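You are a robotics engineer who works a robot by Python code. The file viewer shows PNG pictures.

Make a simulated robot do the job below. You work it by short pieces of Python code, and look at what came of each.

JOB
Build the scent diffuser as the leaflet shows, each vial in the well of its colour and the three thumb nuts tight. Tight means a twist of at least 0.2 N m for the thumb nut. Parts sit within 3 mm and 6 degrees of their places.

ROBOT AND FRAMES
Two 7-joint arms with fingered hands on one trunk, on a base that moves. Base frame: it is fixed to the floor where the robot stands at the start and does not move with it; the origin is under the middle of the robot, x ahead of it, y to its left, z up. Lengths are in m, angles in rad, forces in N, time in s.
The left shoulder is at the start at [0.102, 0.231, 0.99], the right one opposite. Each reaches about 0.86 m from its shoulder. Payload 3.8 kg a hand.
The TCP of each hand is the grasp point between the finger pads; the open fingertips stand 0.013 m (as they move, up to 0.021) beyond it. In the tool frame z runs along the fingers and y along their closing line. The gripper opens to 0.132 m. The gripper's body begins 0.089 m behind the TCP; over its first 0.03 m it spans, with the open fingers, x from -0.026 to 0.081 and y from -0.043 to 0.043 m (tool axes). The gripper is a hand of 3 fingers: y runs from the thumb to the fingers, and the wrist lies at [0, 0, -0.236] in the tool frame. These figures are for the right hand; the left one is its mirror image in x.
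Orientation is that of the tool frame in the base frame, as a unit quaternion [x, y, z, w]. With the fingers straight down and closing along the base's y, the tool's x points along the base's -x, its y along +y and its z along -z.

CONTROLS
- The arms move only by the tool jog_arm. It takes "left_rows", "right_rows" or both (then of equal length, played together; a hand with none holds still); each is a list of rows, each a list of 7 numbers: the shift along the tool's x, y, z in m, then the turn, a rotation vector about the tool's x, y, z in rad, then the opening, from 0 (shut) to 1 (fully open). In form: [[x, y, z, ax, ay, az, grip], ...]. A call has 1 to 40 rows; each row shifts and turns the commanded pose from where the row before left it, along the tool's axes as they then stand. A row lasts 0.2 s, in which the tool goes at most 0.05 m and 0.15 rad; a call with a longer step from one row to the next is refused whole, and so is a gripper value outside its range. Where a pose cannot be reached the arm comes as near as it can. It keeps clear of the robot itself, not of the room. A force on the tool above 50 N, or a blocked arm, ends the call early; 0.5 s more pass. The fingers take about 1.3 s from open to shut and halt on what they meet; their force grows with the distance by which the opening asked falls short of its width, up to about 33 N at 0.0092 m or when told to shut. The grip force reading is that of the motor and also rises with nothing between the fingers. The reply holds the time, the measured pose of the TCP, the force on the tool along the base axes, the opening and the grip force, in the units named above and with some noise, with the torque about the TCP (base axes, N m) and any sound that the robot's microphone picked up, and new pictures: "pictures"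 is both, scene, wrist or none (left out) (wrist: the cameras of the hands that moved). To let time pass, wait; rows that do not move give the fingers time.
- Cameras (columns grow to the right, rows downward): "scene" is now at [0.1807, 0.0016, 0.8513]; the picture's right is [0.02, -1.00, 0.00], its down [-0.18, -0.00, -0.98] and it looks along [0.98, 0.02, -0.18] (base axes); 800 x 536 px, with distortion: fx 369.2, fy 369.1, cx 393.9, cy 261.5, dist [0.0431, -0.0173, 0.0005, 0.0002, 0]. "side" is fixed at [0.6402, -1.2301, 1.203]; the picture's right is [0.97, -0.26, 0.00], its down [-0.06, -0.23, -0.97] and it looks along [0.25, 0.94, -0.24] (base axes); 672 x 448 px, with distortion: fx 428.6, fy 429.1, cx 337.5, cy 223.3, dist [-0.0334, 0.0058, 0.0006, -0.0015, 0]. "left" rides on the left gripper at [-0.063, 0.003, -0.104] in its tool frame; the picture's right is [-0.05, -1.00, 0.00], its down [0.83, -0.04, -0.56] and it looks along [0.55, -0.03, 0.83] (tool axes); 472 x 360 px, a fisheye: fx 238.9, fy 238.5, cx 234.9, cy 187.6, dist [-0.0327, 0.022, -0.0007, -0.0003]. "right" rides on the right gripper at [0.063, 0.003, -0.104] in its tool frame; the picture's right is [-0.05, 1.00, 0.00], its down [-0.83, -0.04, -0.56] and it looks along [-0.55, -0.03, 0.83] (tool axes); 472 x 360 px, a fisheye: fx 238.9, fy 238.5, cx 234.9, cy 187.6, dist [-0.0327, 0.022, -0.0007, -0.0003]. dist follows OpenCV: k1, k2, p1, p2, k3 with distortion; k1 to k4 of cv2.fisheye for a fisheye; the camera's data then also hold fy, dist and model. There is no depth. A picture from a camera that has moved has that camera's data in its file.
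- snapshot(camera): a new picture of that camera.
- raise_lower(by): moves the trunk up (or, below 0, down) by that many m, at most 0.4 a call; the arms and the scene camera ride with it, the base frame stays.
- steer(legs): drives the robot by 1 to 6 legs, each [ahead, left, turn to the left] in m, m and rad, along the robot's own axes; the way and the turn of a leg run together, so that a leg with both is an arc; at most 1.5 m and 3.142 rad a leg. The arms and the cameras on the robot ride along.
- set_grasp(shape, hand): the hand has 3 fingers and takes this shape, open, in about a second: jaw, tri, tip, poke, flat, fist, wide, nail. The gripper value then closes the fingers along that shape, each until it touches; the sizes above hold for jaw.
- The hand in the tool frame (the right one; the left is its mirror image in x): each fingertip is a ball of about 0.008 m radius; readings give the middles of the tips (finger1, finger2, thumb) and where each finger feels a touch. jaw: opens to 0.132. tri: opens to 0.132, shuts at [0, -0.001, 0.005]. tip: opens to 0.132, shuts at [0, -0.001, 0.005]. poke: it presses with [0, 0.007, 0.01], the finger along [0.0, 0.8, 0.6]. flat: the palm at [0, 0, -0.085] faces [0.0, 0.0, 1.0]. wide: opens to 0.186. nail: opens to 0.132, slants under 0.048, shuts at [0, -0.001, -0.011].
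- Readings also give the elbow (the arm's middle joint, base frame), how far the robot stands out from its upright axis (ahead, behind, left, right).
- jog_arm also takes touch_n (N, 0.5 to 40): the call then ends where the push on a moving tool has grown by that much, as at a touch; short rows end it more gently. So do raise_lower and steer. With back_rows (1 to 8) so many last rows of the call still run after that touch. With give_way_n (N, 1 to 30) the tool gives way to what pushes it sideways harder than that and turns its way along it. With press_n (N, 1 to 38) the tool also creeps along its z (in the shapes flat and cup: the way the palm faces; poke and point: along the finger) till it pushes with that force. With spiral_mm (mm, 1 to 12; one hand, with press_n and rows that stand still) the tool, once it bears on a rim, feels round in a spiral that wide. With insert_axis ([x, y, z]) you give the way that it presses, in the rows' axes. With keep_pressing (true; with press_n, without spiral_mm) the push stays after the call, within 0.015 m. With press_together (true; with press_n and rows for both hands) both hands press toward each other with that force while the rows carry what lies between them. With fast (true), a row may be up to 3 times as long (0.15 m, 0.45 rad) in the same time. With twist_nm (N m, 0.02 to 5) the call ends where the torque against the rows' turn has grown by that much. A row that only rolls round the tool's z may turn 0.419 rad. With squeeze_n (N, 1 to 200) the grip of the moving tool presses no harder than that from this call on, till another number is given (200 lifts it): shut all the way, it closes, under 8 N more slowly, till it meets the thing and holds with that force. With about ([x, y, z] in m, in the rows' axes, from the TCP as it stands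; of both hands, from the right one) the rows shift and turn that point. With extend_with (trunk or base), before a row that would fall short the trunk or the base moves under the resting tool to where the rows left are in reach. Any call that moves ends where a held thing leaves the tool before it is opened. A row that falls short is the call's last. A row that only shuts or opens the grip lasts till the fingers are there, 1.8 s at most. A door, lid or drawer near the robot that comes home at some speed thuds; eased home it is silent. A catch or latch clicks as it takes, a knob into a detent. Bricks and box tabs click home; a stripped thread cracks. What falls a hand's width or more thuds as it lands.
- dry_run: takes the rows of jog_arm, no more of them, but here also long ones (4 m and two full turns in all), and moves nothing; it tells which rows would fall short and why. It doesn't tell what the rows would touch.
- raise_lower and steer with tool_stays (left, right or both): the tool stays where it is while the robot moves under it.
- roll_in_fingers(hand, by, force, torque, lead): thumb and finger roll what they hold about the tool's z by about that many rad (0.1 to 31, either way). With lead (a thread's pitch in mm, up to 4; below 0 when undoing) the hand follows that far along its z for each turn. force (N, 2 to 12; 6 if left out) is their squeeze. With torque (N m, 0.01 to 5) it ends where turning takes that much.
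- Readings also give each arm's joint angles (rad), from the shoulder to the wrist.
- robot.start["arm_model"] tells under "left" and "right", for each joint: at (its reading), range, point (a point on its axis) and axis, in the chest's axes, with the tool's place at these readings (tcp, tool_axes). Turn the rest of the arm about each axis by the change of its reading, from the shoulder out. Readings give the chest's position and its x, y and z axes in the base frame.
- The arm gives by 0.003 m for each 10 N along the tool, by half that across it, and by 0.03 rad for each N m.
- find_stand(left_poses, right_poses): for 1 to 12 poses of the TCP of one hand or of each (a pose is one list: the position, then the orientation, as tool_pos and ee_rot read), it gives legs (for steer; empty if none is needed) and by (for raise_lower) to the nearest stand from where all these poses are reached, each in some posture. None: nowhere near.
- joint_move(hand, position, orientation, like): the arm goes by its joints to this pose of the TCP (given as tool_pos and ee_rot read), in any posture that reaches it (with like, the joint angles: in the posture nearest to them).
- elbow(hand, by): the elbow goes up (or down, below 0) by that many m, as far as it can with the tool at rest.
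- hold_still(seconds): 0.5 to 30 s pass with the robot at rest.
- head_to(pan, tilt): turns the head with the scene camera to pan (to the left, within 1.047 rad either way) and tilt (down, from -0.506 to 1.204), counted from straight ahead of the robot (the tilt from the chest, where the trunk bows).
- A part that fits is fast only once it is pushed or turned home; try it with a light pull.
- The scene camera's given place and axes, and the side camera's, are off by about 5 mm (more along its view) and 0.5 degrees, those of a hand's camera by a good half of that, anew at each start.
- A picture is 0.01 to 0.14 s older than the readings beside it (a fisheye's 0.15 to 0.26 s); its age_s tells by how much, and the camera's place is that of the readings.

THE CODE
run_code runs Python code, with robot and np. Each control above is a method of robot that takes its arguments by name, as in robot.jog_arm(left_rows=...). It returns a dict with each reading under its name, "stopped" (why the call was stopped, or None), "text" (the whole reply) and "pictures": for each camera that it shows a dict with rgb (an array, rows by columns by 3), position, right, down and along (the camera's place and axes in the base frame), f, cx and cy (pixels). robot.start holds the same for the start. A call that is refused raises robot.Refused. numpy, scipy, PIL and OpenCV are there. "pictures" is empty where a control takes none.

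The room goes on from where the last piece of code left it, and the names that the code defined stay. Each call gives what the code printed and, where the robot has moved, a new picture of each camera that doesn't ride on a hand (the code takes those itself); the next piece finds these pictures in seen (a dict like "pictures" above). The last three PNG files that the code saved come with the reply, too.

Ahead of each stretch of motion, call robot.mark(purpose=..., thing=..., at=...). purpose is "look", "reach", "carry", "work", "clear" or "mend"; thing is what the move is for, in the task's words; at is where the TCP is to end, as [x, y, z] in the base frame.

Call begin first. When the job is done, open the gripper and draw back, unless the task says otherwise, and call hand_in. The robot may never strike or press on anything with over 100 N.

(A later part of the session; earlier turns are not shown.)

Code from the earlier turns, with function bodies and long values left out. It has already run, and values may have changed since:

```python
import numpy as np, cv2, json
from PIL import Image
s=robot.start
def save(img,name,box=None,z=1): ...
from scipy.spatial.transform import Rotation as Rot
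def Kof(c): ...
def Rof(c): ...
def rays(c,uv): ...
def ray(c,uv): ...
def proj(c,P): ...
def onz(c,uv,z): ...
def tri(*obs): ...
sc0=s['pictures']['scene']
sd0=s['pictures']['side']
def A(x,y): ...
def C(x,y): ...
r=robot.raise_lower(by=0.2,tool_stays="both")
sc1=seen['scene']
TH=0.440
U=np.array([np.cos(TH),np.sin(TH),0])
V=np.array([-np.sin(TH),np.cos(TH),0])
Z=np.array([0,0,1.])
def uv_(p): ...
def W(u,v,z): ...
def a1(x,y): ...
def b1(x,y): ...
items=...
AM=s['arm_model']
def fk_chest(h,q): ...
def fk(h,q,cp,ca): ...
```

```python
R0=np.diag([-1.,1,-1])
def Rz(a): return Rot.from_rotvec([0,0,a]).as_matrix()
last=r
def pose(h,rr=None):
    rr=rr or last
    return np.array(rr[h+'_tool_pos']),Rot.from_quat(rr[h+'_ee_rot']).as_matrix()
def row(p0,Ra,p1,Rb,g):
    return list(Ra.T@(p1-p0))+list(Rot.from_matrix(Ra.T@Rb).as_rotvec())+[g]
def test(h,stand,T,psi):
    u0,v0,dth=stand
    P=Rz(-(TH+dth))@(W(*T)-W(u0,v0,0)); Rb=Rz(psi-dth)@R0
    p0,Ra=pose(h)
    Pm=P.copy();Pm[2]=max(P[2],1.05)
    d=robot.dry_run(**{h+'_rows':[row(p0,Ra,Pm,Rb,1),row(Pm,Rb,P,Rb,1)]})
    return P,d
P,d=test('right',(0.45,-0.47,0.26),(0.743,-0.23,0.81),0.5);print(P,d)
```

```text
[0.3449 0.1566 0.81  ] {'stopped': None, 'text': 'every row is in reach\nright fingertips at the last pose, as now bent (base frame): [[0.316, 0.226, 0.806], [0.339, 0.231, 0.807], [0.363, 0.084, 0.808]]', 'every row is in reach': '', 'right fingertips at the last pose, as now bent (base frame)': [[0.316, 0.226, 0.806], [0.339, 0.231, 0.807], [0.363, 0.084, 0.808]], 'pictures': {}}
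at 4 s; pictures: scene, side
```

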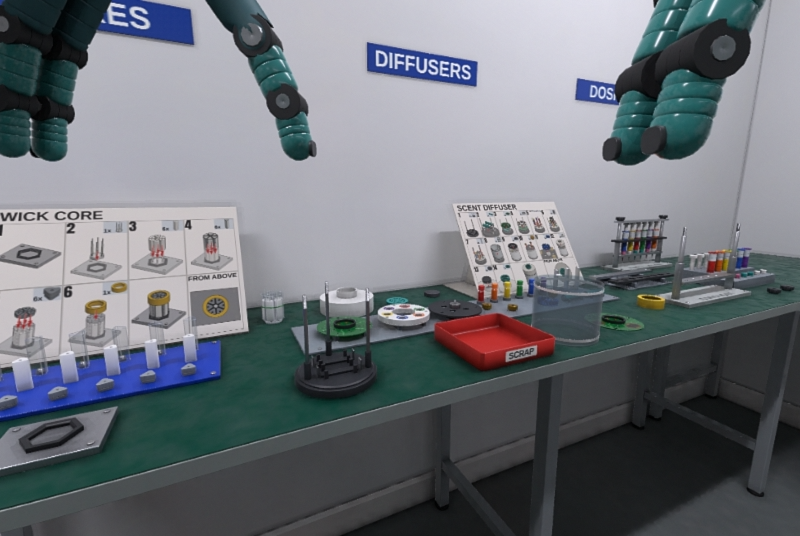

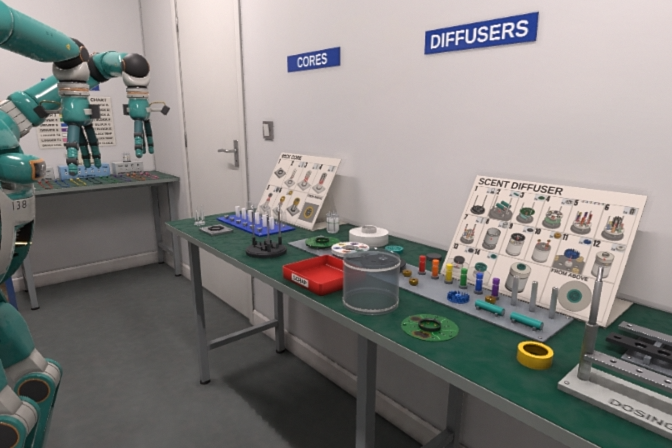

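```python
T={'base_lo':(0.743,-0.23,0.81),'rodA_hi':(0.72,-0.18,1.0),'rodB_hi':(0.79,-0.23,1.0),'base_hi':(0.743,-0.23,1.06),'bat2':(0.876,-1.02,0.80),'sp3':(0.96,-1.04,0.84),'sp3hi':(0.96,-1.04,0.97),'filter':(1.096,-0.616,0.79),'grille':(1.058,-0.487,0.79),'pcb':(0.91,-0.296,0.805),'cap':(1.074,-0.351,0.83)}
for st in [(0.45,-0.47,0.26),(0.42,-0.48,0.26)]:
    print(st)
    for k,t in T.items():
        out=[]
        for psi in (-1.57,-0.8,0,0.8,1.57,2.3):
            P,d=test('right',st,t,psi); out.append('ok' if 'every row' in d['text'] else '--')
        print(k,P,out)
print(d['text'])
```

```text
(0.45, -0.47, 0.26)
base_lo [0.3449 0.1566 0.81  ] ['ok', 'ok', 'ok', 'ok', 'ok', 'ok']
rodA_hi [0.3355 0.2108 1.    ] ['ok', 'ok', 'ok', 'ok', 'ok', 'ok']
rodB_hi [0.3903 0.1445 1.    ] ['--', '--', '--', '--', '--', '--']
base_hi [0.3449 0.1566 1.06  ] ['--', '--', '--', '--', 'ok', '--']
bat2 [ 0.2703 -0.641   0.8   ] ['ok', 'ok', 'ok', 'ok', '--', '--']
sp3 [ 0.3463 -0.682   0.84  ] ['ok', 'ok', 'ok', 'ok', '--', '--']
sp3hi [ 0.3463 -0.682   0.97  ] ['ok', 'ok', 'ok', 'ok', '--', '--']
filter [ 0.5868 -0.3072  0.79  ] ['ok', 'ok', 'ok', 'ok', 'ok', '--']
grille [ 0.5832 -0.1727  0.79  ] ['ok', 'ok', 'ok', 'ok', 'ok', 'ok']
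pcb [0.4893 0.0499 0.805 ] ['ok', 'ok', 'ok', 'ok', 'ok', 'ok']
cap [ 0.6336 -0.0454  0.83  ] ['--', '--', '--', '--', '--', '--']
(0.42, -0.48, 0.26)
base_lo [0.3764 0.1586 0.81  ] ['--', '--', '--', '--', '--', '--']
rodA_hi [0.367  0.2128 1.    ] ['--', '--', '--', '--', '--', '--']
rodB_hi [0.4218 0.1465 1.    ] ['--', '--', '--', '--', '--', '--']
base_hi [0.3764 0.1586 1.06  ] ['--', '--', '--', '--', '--', '--']
bat2 [ 0.3019 -0.6391  0.8   ] ['ok', 'ok', 'ok', 'ok', '--', '--']
sp3 [ 0.3779 -0.68    0.84  ] ['ok', 'ok', 'ok', 'ok', '--', '--']
sp3hi [ 0.3779 -0.68    0.97  ] ['ok', 'ok', 'ok', 'ok', '--', '--']
filter [ 0.6183 -0.3052  0.79  ] ['ok', 'ok', 'ok', 'ok', 'ok', '--']
grille [ 0.6148 -0.1708  0.79  ] ['ok', 'ok', 'ok', 'ok', 'ok', '--']
pcb [0.5208 0.0518 0.805 ] ['ok', 'ok', 'ok', 'ok', 'ok', 'ok']
cap [ 0.6652 -0.0435  0.83  ] ['--', '--', '--', '--', '--', '--']
right hand would fall short: row 1, 2 (row 1: joint 7 at its end (1 is at the shoulder); short by 0.041 m and 0.227 rad; the last pose is in reach with the trunk moved by -0.1 m; with extend_with the robot looks for a place from which the rows are in reach)
right fingertips at the last pose, as now bent (base frame): [[0.605, -0.088, 0.827], [0.594, -0.066, 0.827], [0.733, -0.009, 0.829]]
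at 4 s; pictures: scene, side
```

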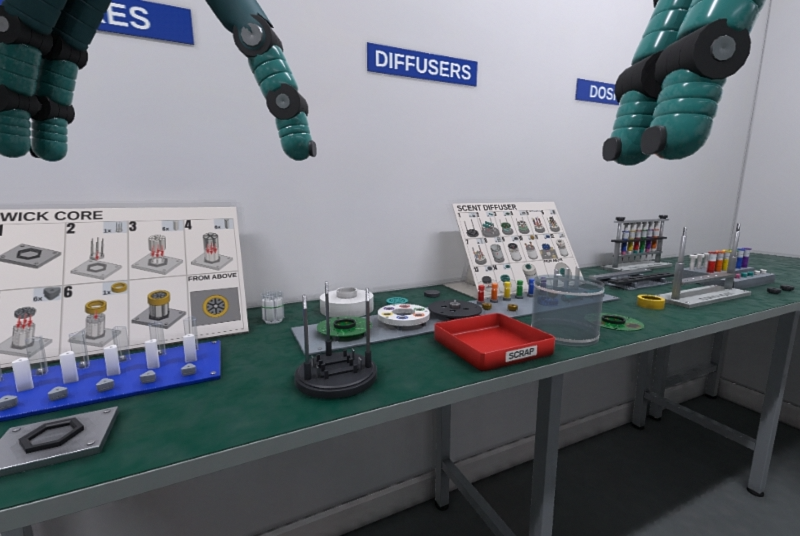

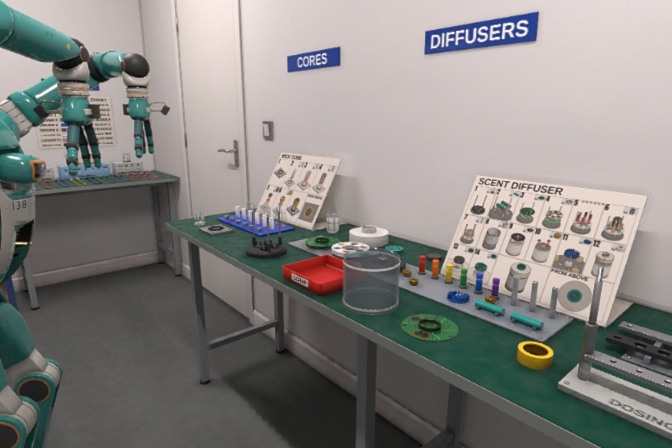

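```python
P,d=test('right',(0.45,-0.47,0.26),T['rodB_hi'],0);print(d['text'])
def test2(stand,T,psi):
    u0,v0,dth=stand
    P=Rz(-(TH+dth))@(W(*T)-W(u0,v0,0)); Rb=Rz(psi-dth)@R0
    p0,Ra=pose('right');Pm=P.copy();Pm[2]=max(P[2],1.05)
    pl,Rl=pose('left');z=[0]*6+[1]
    d=robot.dry_run(right_rows=[z,row(p0,Ra,Pm,Rb,1),row(Pm,Rb,P,Rb,1)],left_rows=[row(pl,Rl,np.array([0.35,0.45,1.05]),Rl,1),z,z])
    return P,d
for st in [(0.45,-0.47,0.26),(0.42,-0.48,0.26)]:
    print(st)
    for k in ['base_lo','rodA_hi','rodB_hi','base_hi']:
        out=[]
        for psi in (-1.57,-0.8,0,0.8,1.57,2.3):
            P,d=test2(st,T[k],psi); out.append('ok' if 'every row' in d['text'] else d['text'][:110])
        print(k,P,out)
```

```text
right hand would fall short: row 1, 2 (row 1: the arm would meet the other arm; short by 0.074 m and 0.052 rad; the last pose is in reach with the trunk moved by -0.1 m; with extend_with the robot looks for a place from which the rows are in reach)
right fingertips at the last pose, as now bent (base frame): [[0.398, 0.219, 0.997], [0.421, 0.213, 0.997], [0.371, 0.072, 0.998]]
(0.45, -0.47, 0.26)
base_lo [0.3449 0.1566 0.81  ] ['ok', 'ok', 'ok', 'ok', 'ok', 'ok']
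rodA_hi [0.3355 0.2108 1.    ] ['ok', 'ok', 'ok', 'ok', 'ok', 'ok']
rodB_hi [0.3903 0.1445 1.    ] ['ok', 'ok', 'ok', 'ok', 'ok', 'ok']
base_hi [0.3449 0.1566 1.06  ] ['ok', 'ok', 'ok', 'ok', 'ok', 'ok']
(0.42, -0.48, 0.26)
base_lo [0.3764 0.1586 0.81  ] ['ok', 'ok', 'ok', 'ok', 'ok', 'ok']
rodA_hi [0.367  0.2128 1.    ] ['ok', 'ok', 'ok', 'ok', 'ok', 'ok']
rodB_hi [0.4218 0.1465 1.    ] ['ok', 'ok', 'ok', 'ok', 'ok', 'ok']
base_hi [0.3764 0.1586 1.06  ] ['ok', 'ok', 'ok', 'ok', 'ok', 'ok']
at 4 s; pictures: scene, side
```

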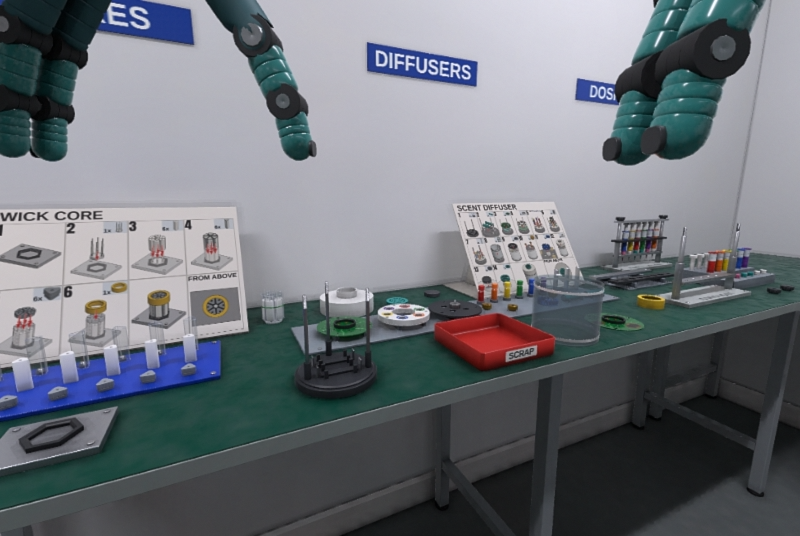

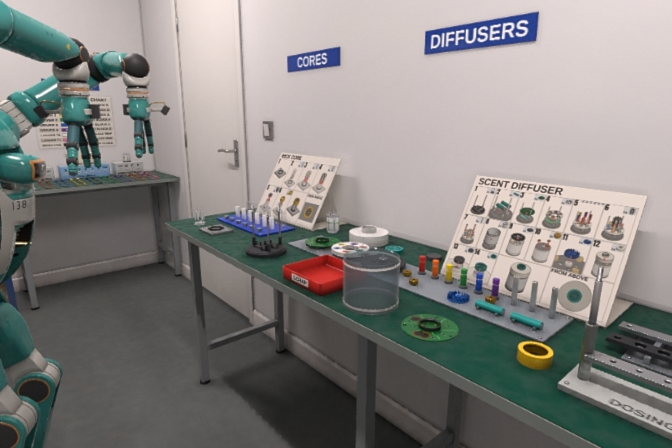

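```python
def leg_to(u,v,dth,cur):
    x,y,h=cur
    d=Rz(-h)@(W(u,v,0)-np.array([x,y,0]));t=TH+dth-h
    if abs(t)<1e-4: return [d[0],d[1],0.]
    Vm=np.array([[np.sin(t)/t,-(1-np.cos(t))/t],[(1-np.cos(t))/t,np.sin(t)/t]])
    a=np.linalg.solve(Vm,d[:2]);return [float(a[0]),float(a[1]),float(t)]
lg=leg_to(0.33,-0.50,0.26,(0,0,0));print(lg)
robot.mark(purpose="look",thing="leaflet and parts of the scent diffuser",at=list(W(0.70,-0.56,1.10)))
last=robot.steer(legs=[lg]);print(last['text'])
sc2=last['pictures']['scene']
```

```text
[0.38134185733901355, -0.4780163427146547, 0.7]
clock: 8.8
left_tool_pos: [0.7435, 0.0601, 1.1098]
left_ee_rot: [-0.346, 0.938, 0.0, 0.0]
left_force: [0.3, -0.4, 0.5]
left_wrist_torque: [0.0, 0.04, 0.0]
left_finger_gap: 0.1319
left_finger_force: 0.1
left_shape: jaw
left_fingertips: [[-0.011, 0.0738, 0.0049], [0.0116, 0.0737, 0.0056], [0.0002, -0.0743, 0.0036]]
left_joint angles: [2.283, 1.108, -1.698, 1.85, -1.025, 1.45, -0.463]
left_elbow: [0.4614, 0.1542, 1.3655]
right_tool_pos: [0.8704, -0.2164, 1.1017]
right_ee_rot: [-0.344, 0.939, 0.0, 0.0]
right_force: [0.4, 0.0, 0.3]
right_wrist_torque: [0.0, -0.01, 0.01]
right_finger_gap: 0.132
right_finger_force: 0.0
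right_shape: jaw
right_fingertips: [[0.0123, 0.0744, 0.0052], [-0.0122, 0.074, 0.0053], [-0.0001, -0.0754, 0.0036]]
right_joint angles: [2.279, 1.288, -1.609, 2.18, 2.117, -1.445, -0.288]
right_elbow: [0.9699, -0.4983, 1.3604]
trunk travel left (down, up): [-0.466, 0.016]
robot x, y, heading: [0.5113, -0.3148, 0.701]
stands out: [0.506, 0.28, 0.462, 0.508]
chest position: [0.5089, -0.3173, 1.1703]
chest axes: [[0.7472, 0.6346, -0.1972], [-0.6473, 0.7622, 0.0002], [0.1505, 0.1275, 0.9804]]
head pan, tilt: [0.017, 0.183]
at 9 s; pictures: scene, side
```

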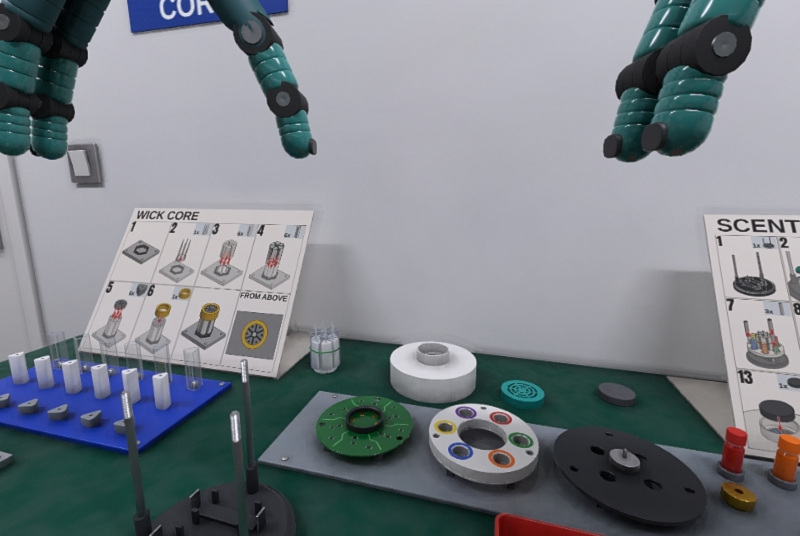

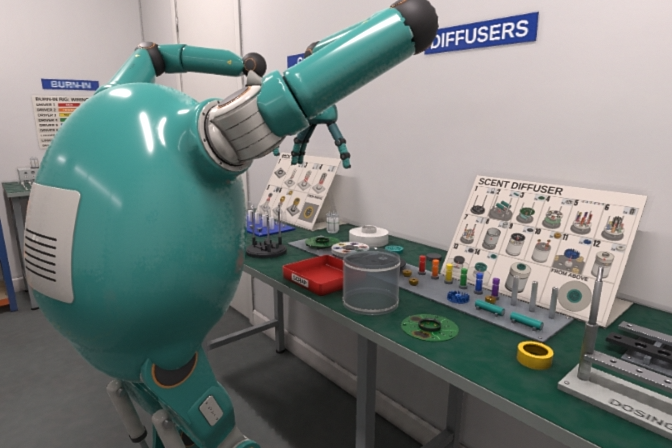

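```python
for px in [(247,215),(243,255),(235,293),(218,322),(200,345),(222,395),(238,428),(260,446)]:
    c=sd0;d=ray(c,px)
    print(px,[ (c['position']+d*(y-c['position'][1])/d[1]-np.array([0.511,-0.315,0])).round(3) for y in (-0.315,-0.36)])
def snap(cam,n=1):
    out=None;acc=0
    for i in range(n):
        rr=robot.snapshot(camera=cam);c=rr['pictures'][cam];acc=acc+c['rgb'].astype(float)
    c=dict(c);c['rgb']=np.clip(acc/n+.5,0,255).astype(np.uint8);c['rr']={k:v for k,v in rr.items() if k!='pictures'}
    return c
sc2=snap('scene',4);print(sc2['rr'])
print({a:b for a,b in sc2.items() if a not in('rgb','rr')})
save(sc2,'a.png',(290,310,560,500),5)
save(sc2,'b.png',(490,360,800,536),5)
save(sc2,'c.png',(690,200,800,440),5)
```

```text
(247, 215) [array([0.174, 0.   , 0.999]), array([ 0.172, -0.045,  1.009])]
(243, 255) [array([0.161, 0.   , 0.91 ]), array([ 0.16 , -0.045,  0.924])]
(235, 293) [array([0.139, 0.   , 0.823]), array([ 0.139, -0.045,  0.842])]
(218, 322) [array([0.098, 0.   , 0.758]), array([ 0.1  , -0.045,  0.779])]
(200, 345) [array([0.055, 0.   , 0.706]), array([ 0.059, -0.045,  0.731])]
(222, 395) [array([0.094, 0.   , 0.57 ]), array([ 0.096, -0.045,  0.601])]
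(238, 428) [array([0.125, 0.   , 0.472]), array([ 0.126, -0.045,  0.508])]
(260, 446) [array([0.175, 0.   , 0.408]), array([ 0.173, -0.045,  0.447])]
{'stopped': None, 'text': 'taken', 'taken': ''}
{'position': array([ 0.6668, -0.1808,  1.077 ]), 'right': array([ 0.6604, -0.7509, -0.0002]), 'down': array([-0.1374, -0.1206, -0.9831]), 'along': array([ 0.7382,  0.6493, -0.1828]), 'f': 369.2, 'cx': 393.9, 'cy': 261.5, 'fy': 369.1, 'dist': array([ 0.0431, -0.0173,  0.0005,  0.0002,  0.    ]), 'model': 'radial', 'age_s': 0.032}
at 9 s; pictures: a.png, b.png, c.png
```

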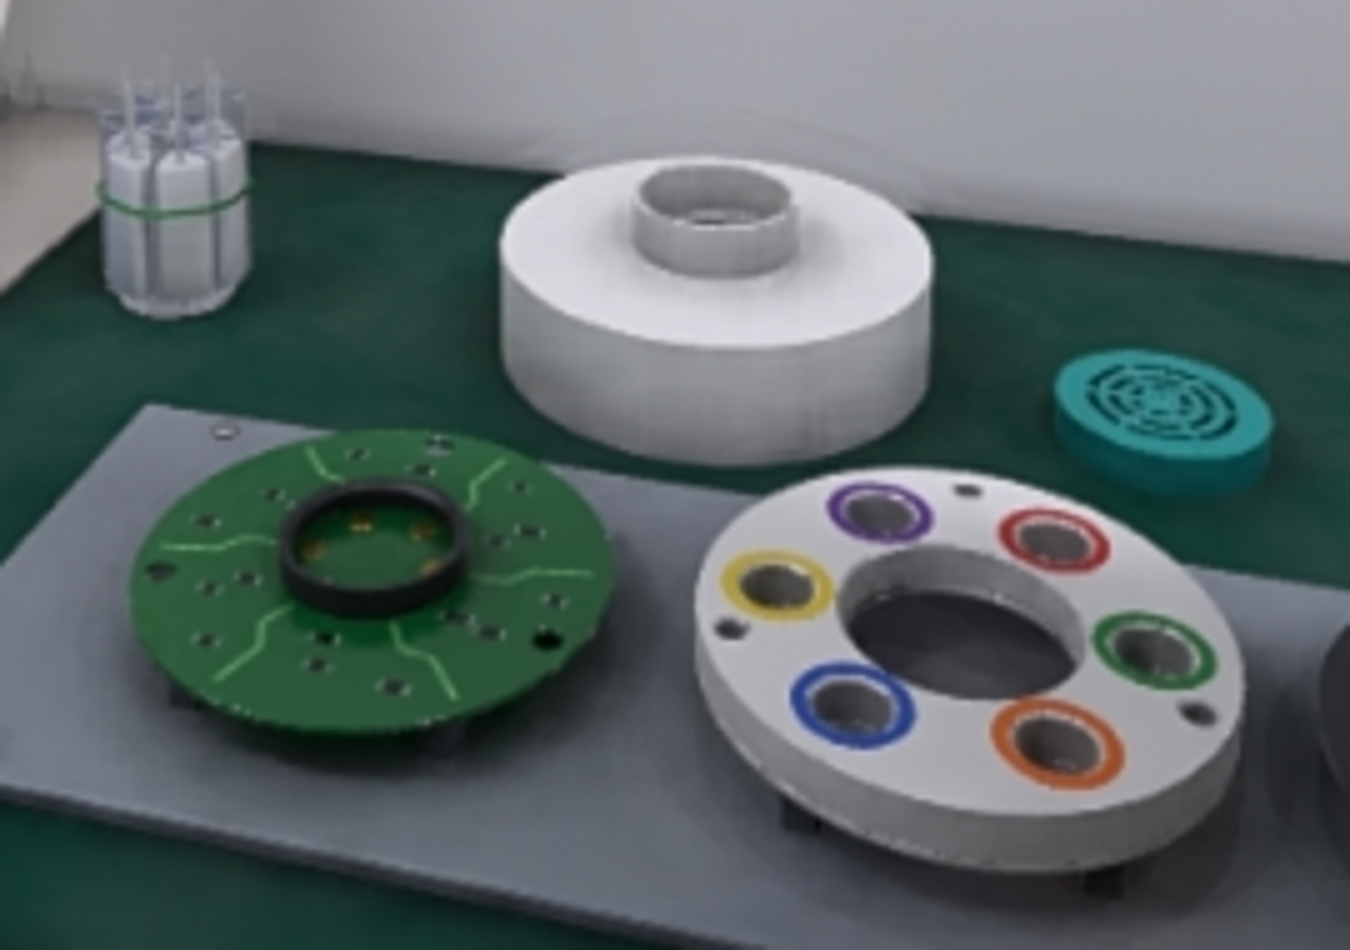

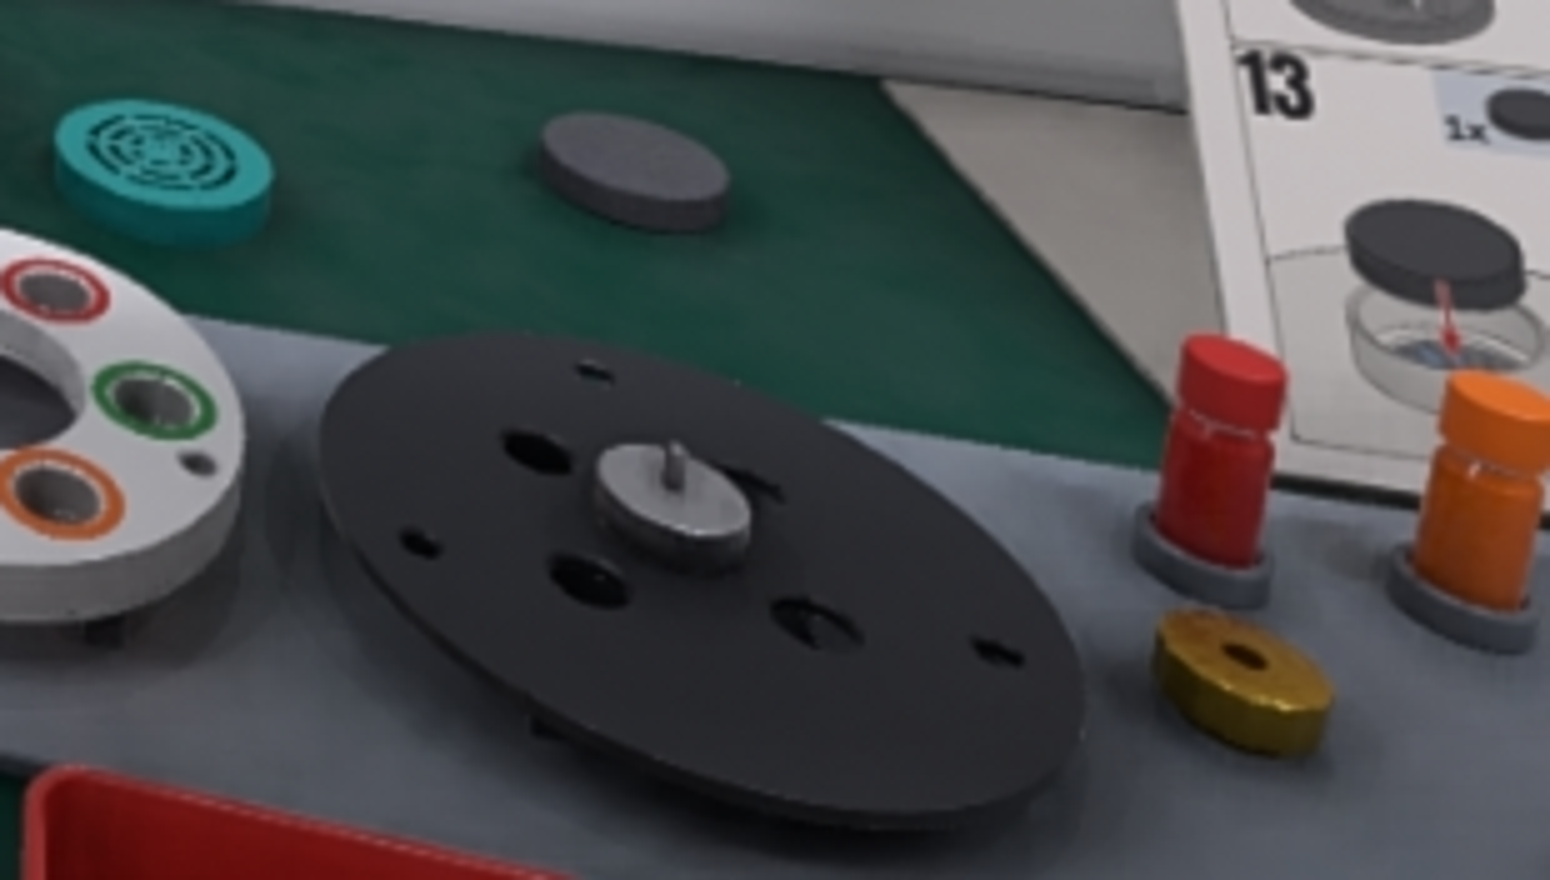

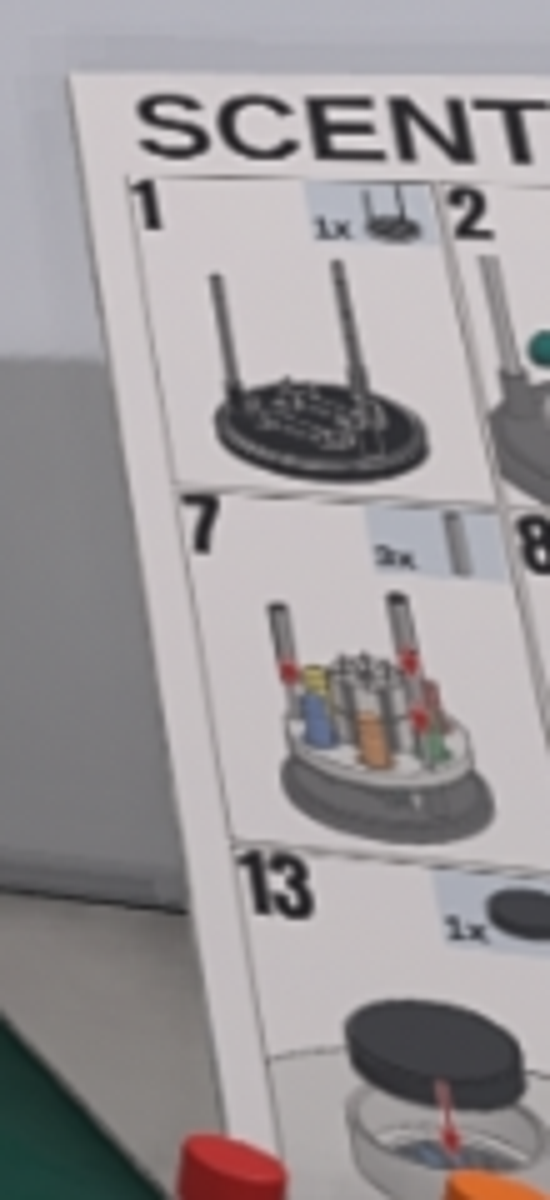

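```python
lg=leg_to(0.45,-0.47,0.26,last['robot x, y, heading']);lg[2]=0.0;print(lg)
robot.mark(purpose="look",thing="leaflet and parts of the scent diffuser",at=list(W(0.82,-0.53,1.10)))
last=robot.steer(legs=[lg]);print(last['text'])
sc3=snap('scene',4)
last=robot.head_to(pan=-0.85,tilt=0.5);print(last['stopped'])
sc4=snap('scene',6)
print({a:b for a,b in sc4.items() if a not in('rgb','rr')})
save(sc3,'a.png',None,1.5)
```

```text
[0.12578367351610537, 0.0002083941703117495, 0.0]
clock: 10.6
left_tool_pos: [0.8389, 0.1408, 1.1106]
left_ee_rot: [-0.346, 0.938, 0.0, 0.0]
left_force: [-0.1, -0.1, 0.1]
left_wrist_torque: [0.0, 0.02, -0.02]
left_finger_gap: 0.1319
left_finger_force: 0.1
left_shape: jaw
left_fingertips: [[-0.011, 0.0738, 0.0049], [0.0116, 0.0737, 0.0056], [0.0002, -0.0743, 0.0036]]
left_joint angles: [2.283, 1.108, -1.698, 1.85, -1.025, 1.45, -0.463]
left_elbow: [0.5551, 0.2341, 1.3671]
right_tool_pos: [0.9658, -0.1351, 1.1018]
right_ee_rot: [-0.345, 0.938, 0.0, 0.0]
right_force: [0.3, -0.5, 0.5]
right_wrist_torque: [0.04, -0.01, 0.03]
right_finger_gap: 0.132
right_finger_force: 0.1
right_shape: jaw
right_fingertips: [[0.0123, 0.0744, 0.0052], [-0.0122, 0.074, 0.0053], [-0.0001, -0.0754, 0.0036]]
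right_joint angles: [2.279, 1.288, -1.609, 2.18, 2.119, -1.445, -0.288]
right_elbow: [1.0678, -0.419, 1.3603]
trunk travel left (down, up): [-0.466, 0.016]
robot x, y, heading: [0.6097, -0.2328, 0.711]
stands out: [0.505, 0.28, 0.462, 0.507]
chest position: [0.6064, -0.2351, 1.1712]
chest axes: [[0.7474, 0.6348, -0.196], [-0.6473, 0.7622, 0.0], [0.1494, 0.1269, 0.9806]]
head pan, tilt: [0.017, 0.183]
None
{'position': array([ 0.7843, -0.1715,  1.0467]), 'right': array([-0.0964, -0.9953,  0.    ]), 'down': array([-0.4778,  0.0463, -0.8772]), 'along': array([ 0.8731, -0.0846, -0.4801]), 'f': 369.2, 'cx': 393.9, 'cy': 261.5, 'fy': 369.1, 'dist': array([ 0.0431, -0.0173,  0.0005,  0.0002,  0.    ]), 'model': 'radial', 'age_s': 0.036}
at 12 s; pictures: scene, side, a.png
```

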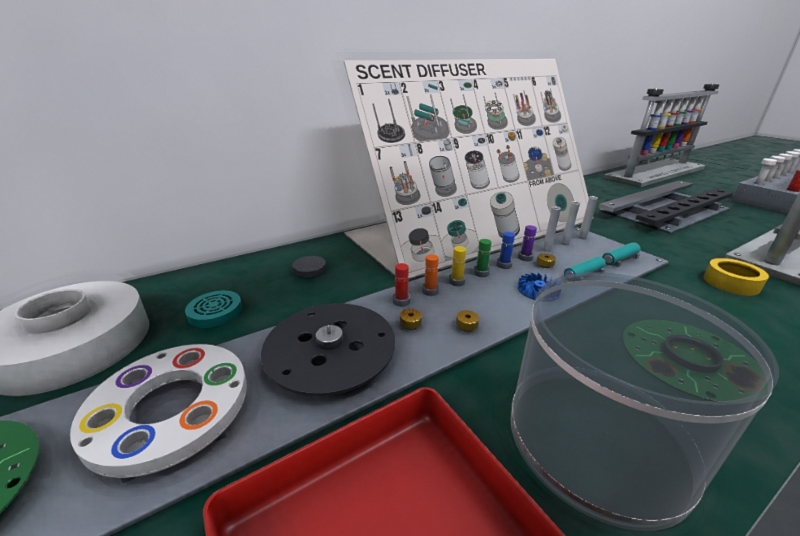

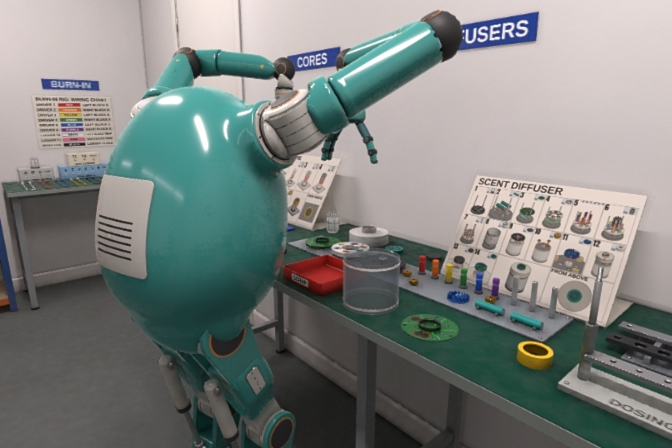

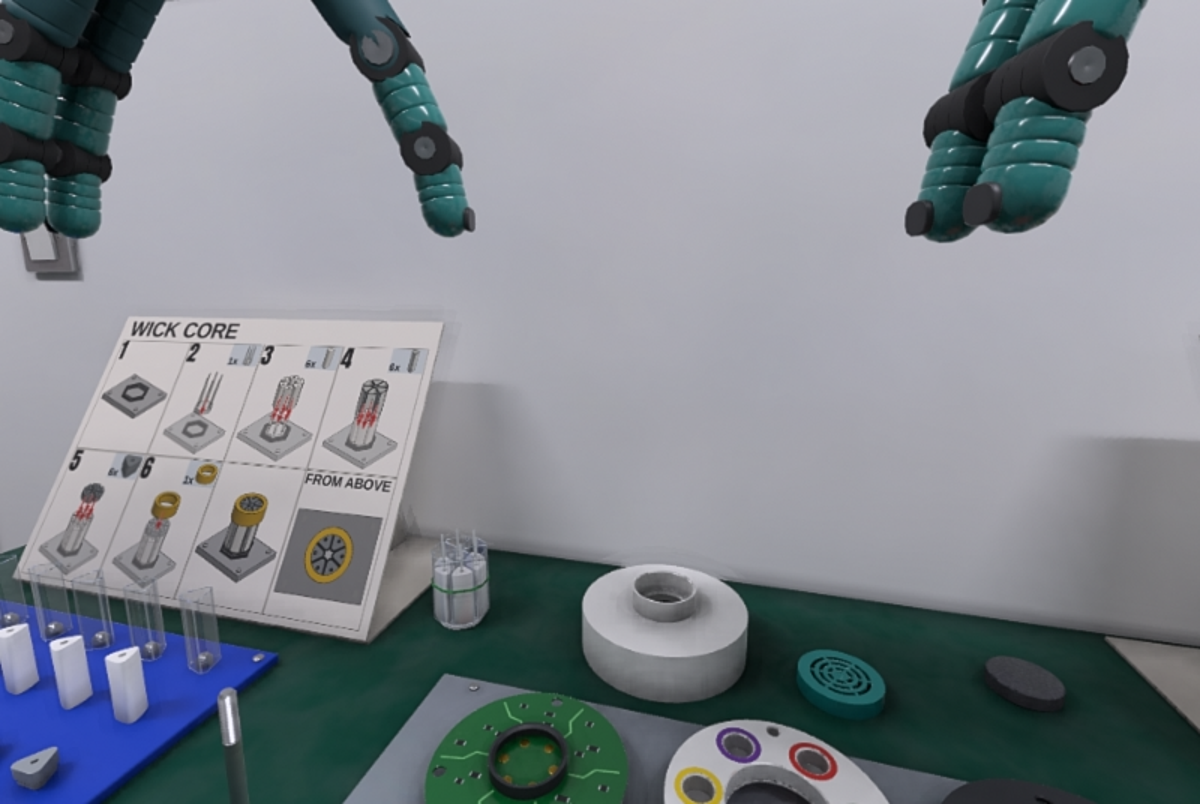

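```python
def saveL(img,name,box,z):
    if isinstance(img,dict): img=img['rgb']
    im=Image.fromarray(img).crop(box);im.resize((int(im.width*z),int(im.height*z)),Image.LANCZOS).save(name)
saveL(sc4,'a.png',(350,70,480,210),9)
saveL(sc4,'b.png',(460,65,590,205),9)
saveL(sc4,'c.png',(380,180,680,345),5)
```

```text
at 12 s; pictures: a.png, b.png, c.png
```

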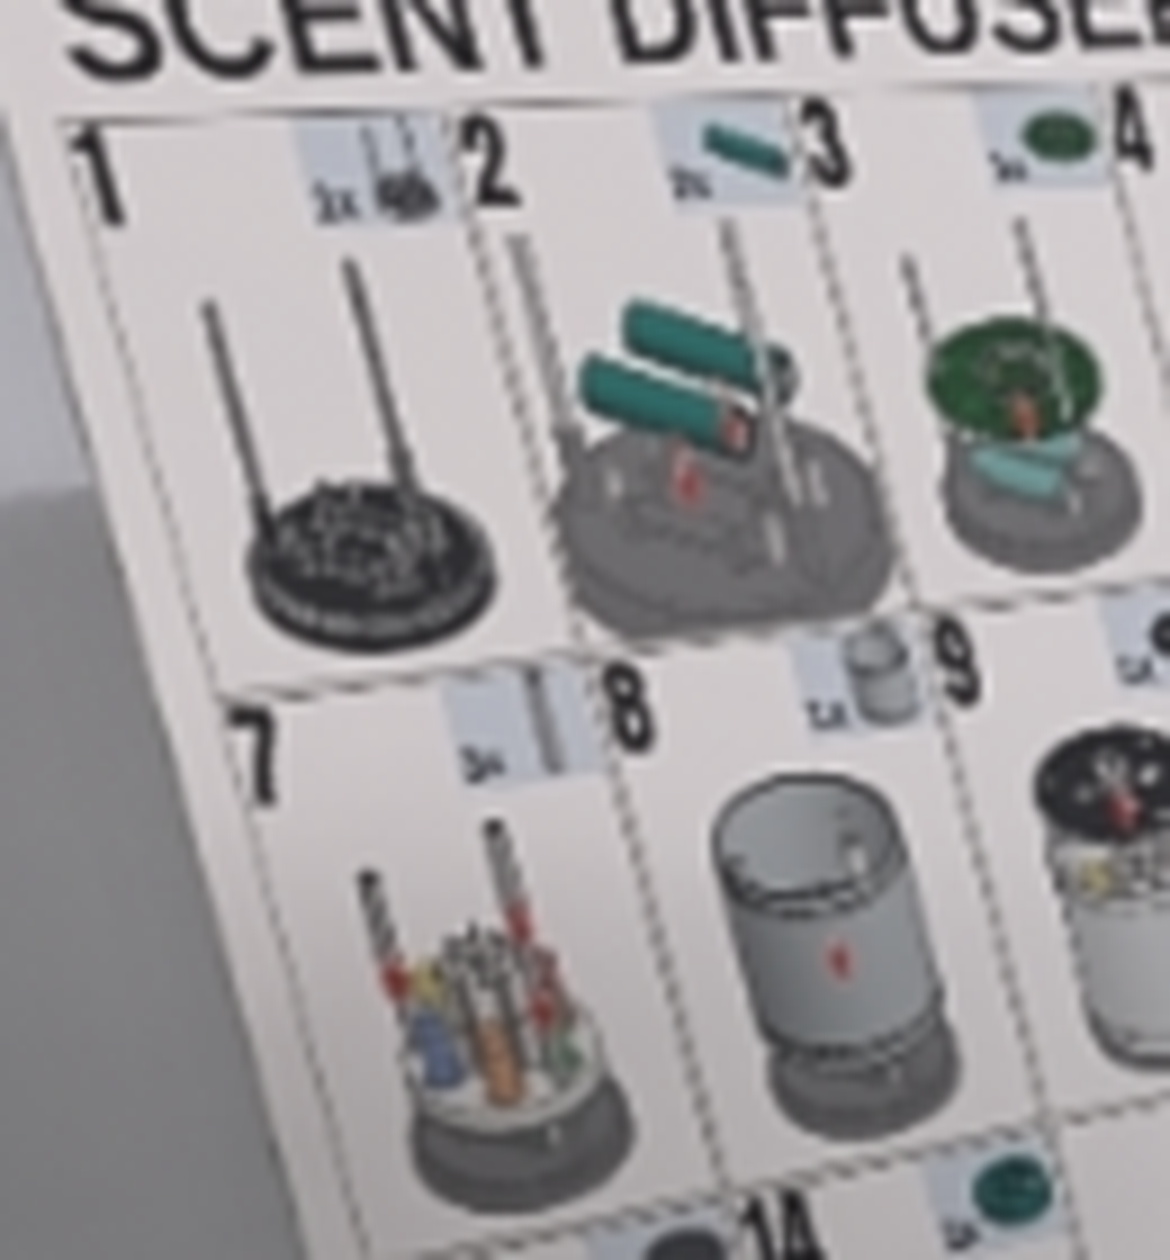

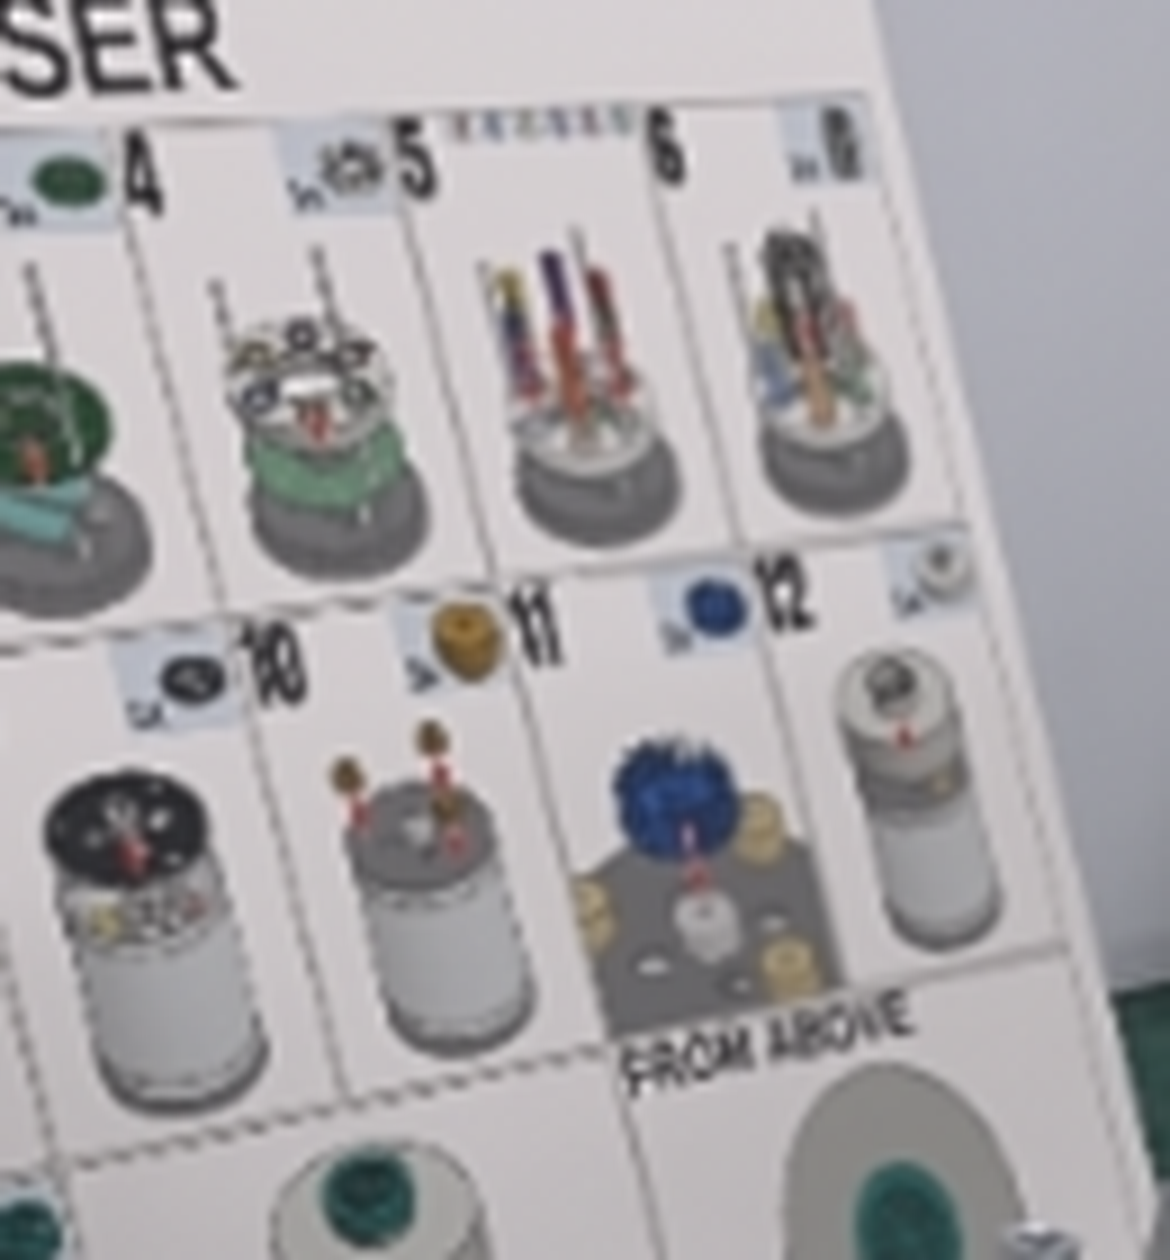

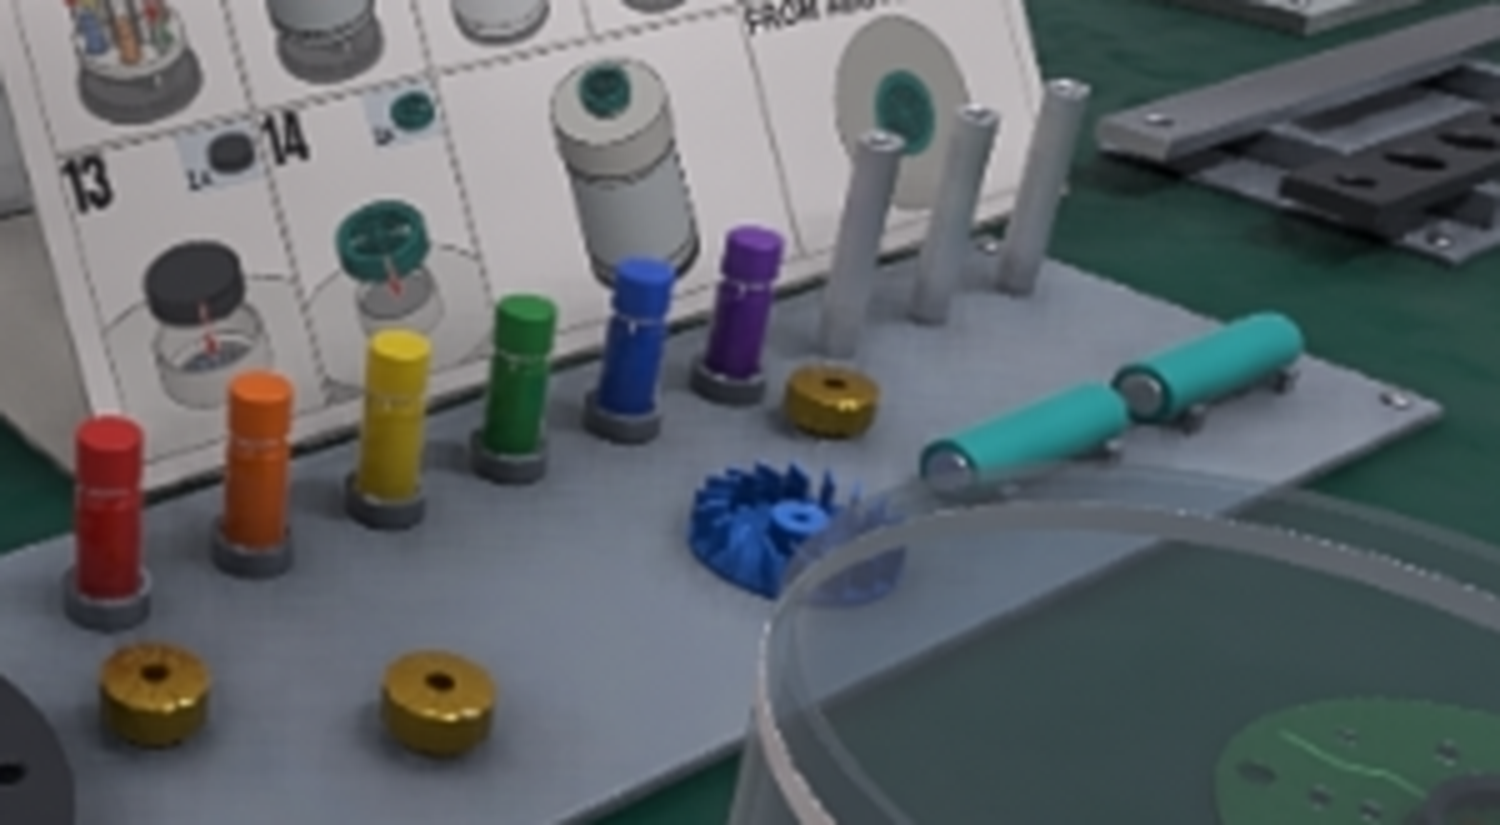

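```python
robot.mark(purpose="look",thing="base of the scent diffuser",at=last['right_tool_pos'])
last=robot.head_to(pan=0.55,tilt=0.8);print(last['stopped'],last['head pan, tilt'])
sc5=snap('scene',6)
print({a:b for a,b in sc5.items() if a not in('rgb','rr')})
lf5=snap('left',4);rt5=snap('right',4)
save(lf5,'b.png',None,2.5);save(rt5,'c.png',None,2.5)
```

```text
None [0.55, 0.799]
{'position': array([ 0.7167, -0.0834,  1.02  ]), 'right': array([ 0.9499, -0.3125,  0.    ]), 'down': array([-0.224 , -0.681 , -0.6972]), 'along': array([ 0.2179,  0.6623, -0.7169]), 'f': 369.2, 'cx': 393.9, 'cy': 261.5, 'fy': 369.1, 'dist': array([ 0.0431, -0.0173,  0.0005,  0.0002,  0.    ]), 'model': 'radial', 'age_s': 0.033}
at 14 s; pictures: scene, side, b.png, c.png
```

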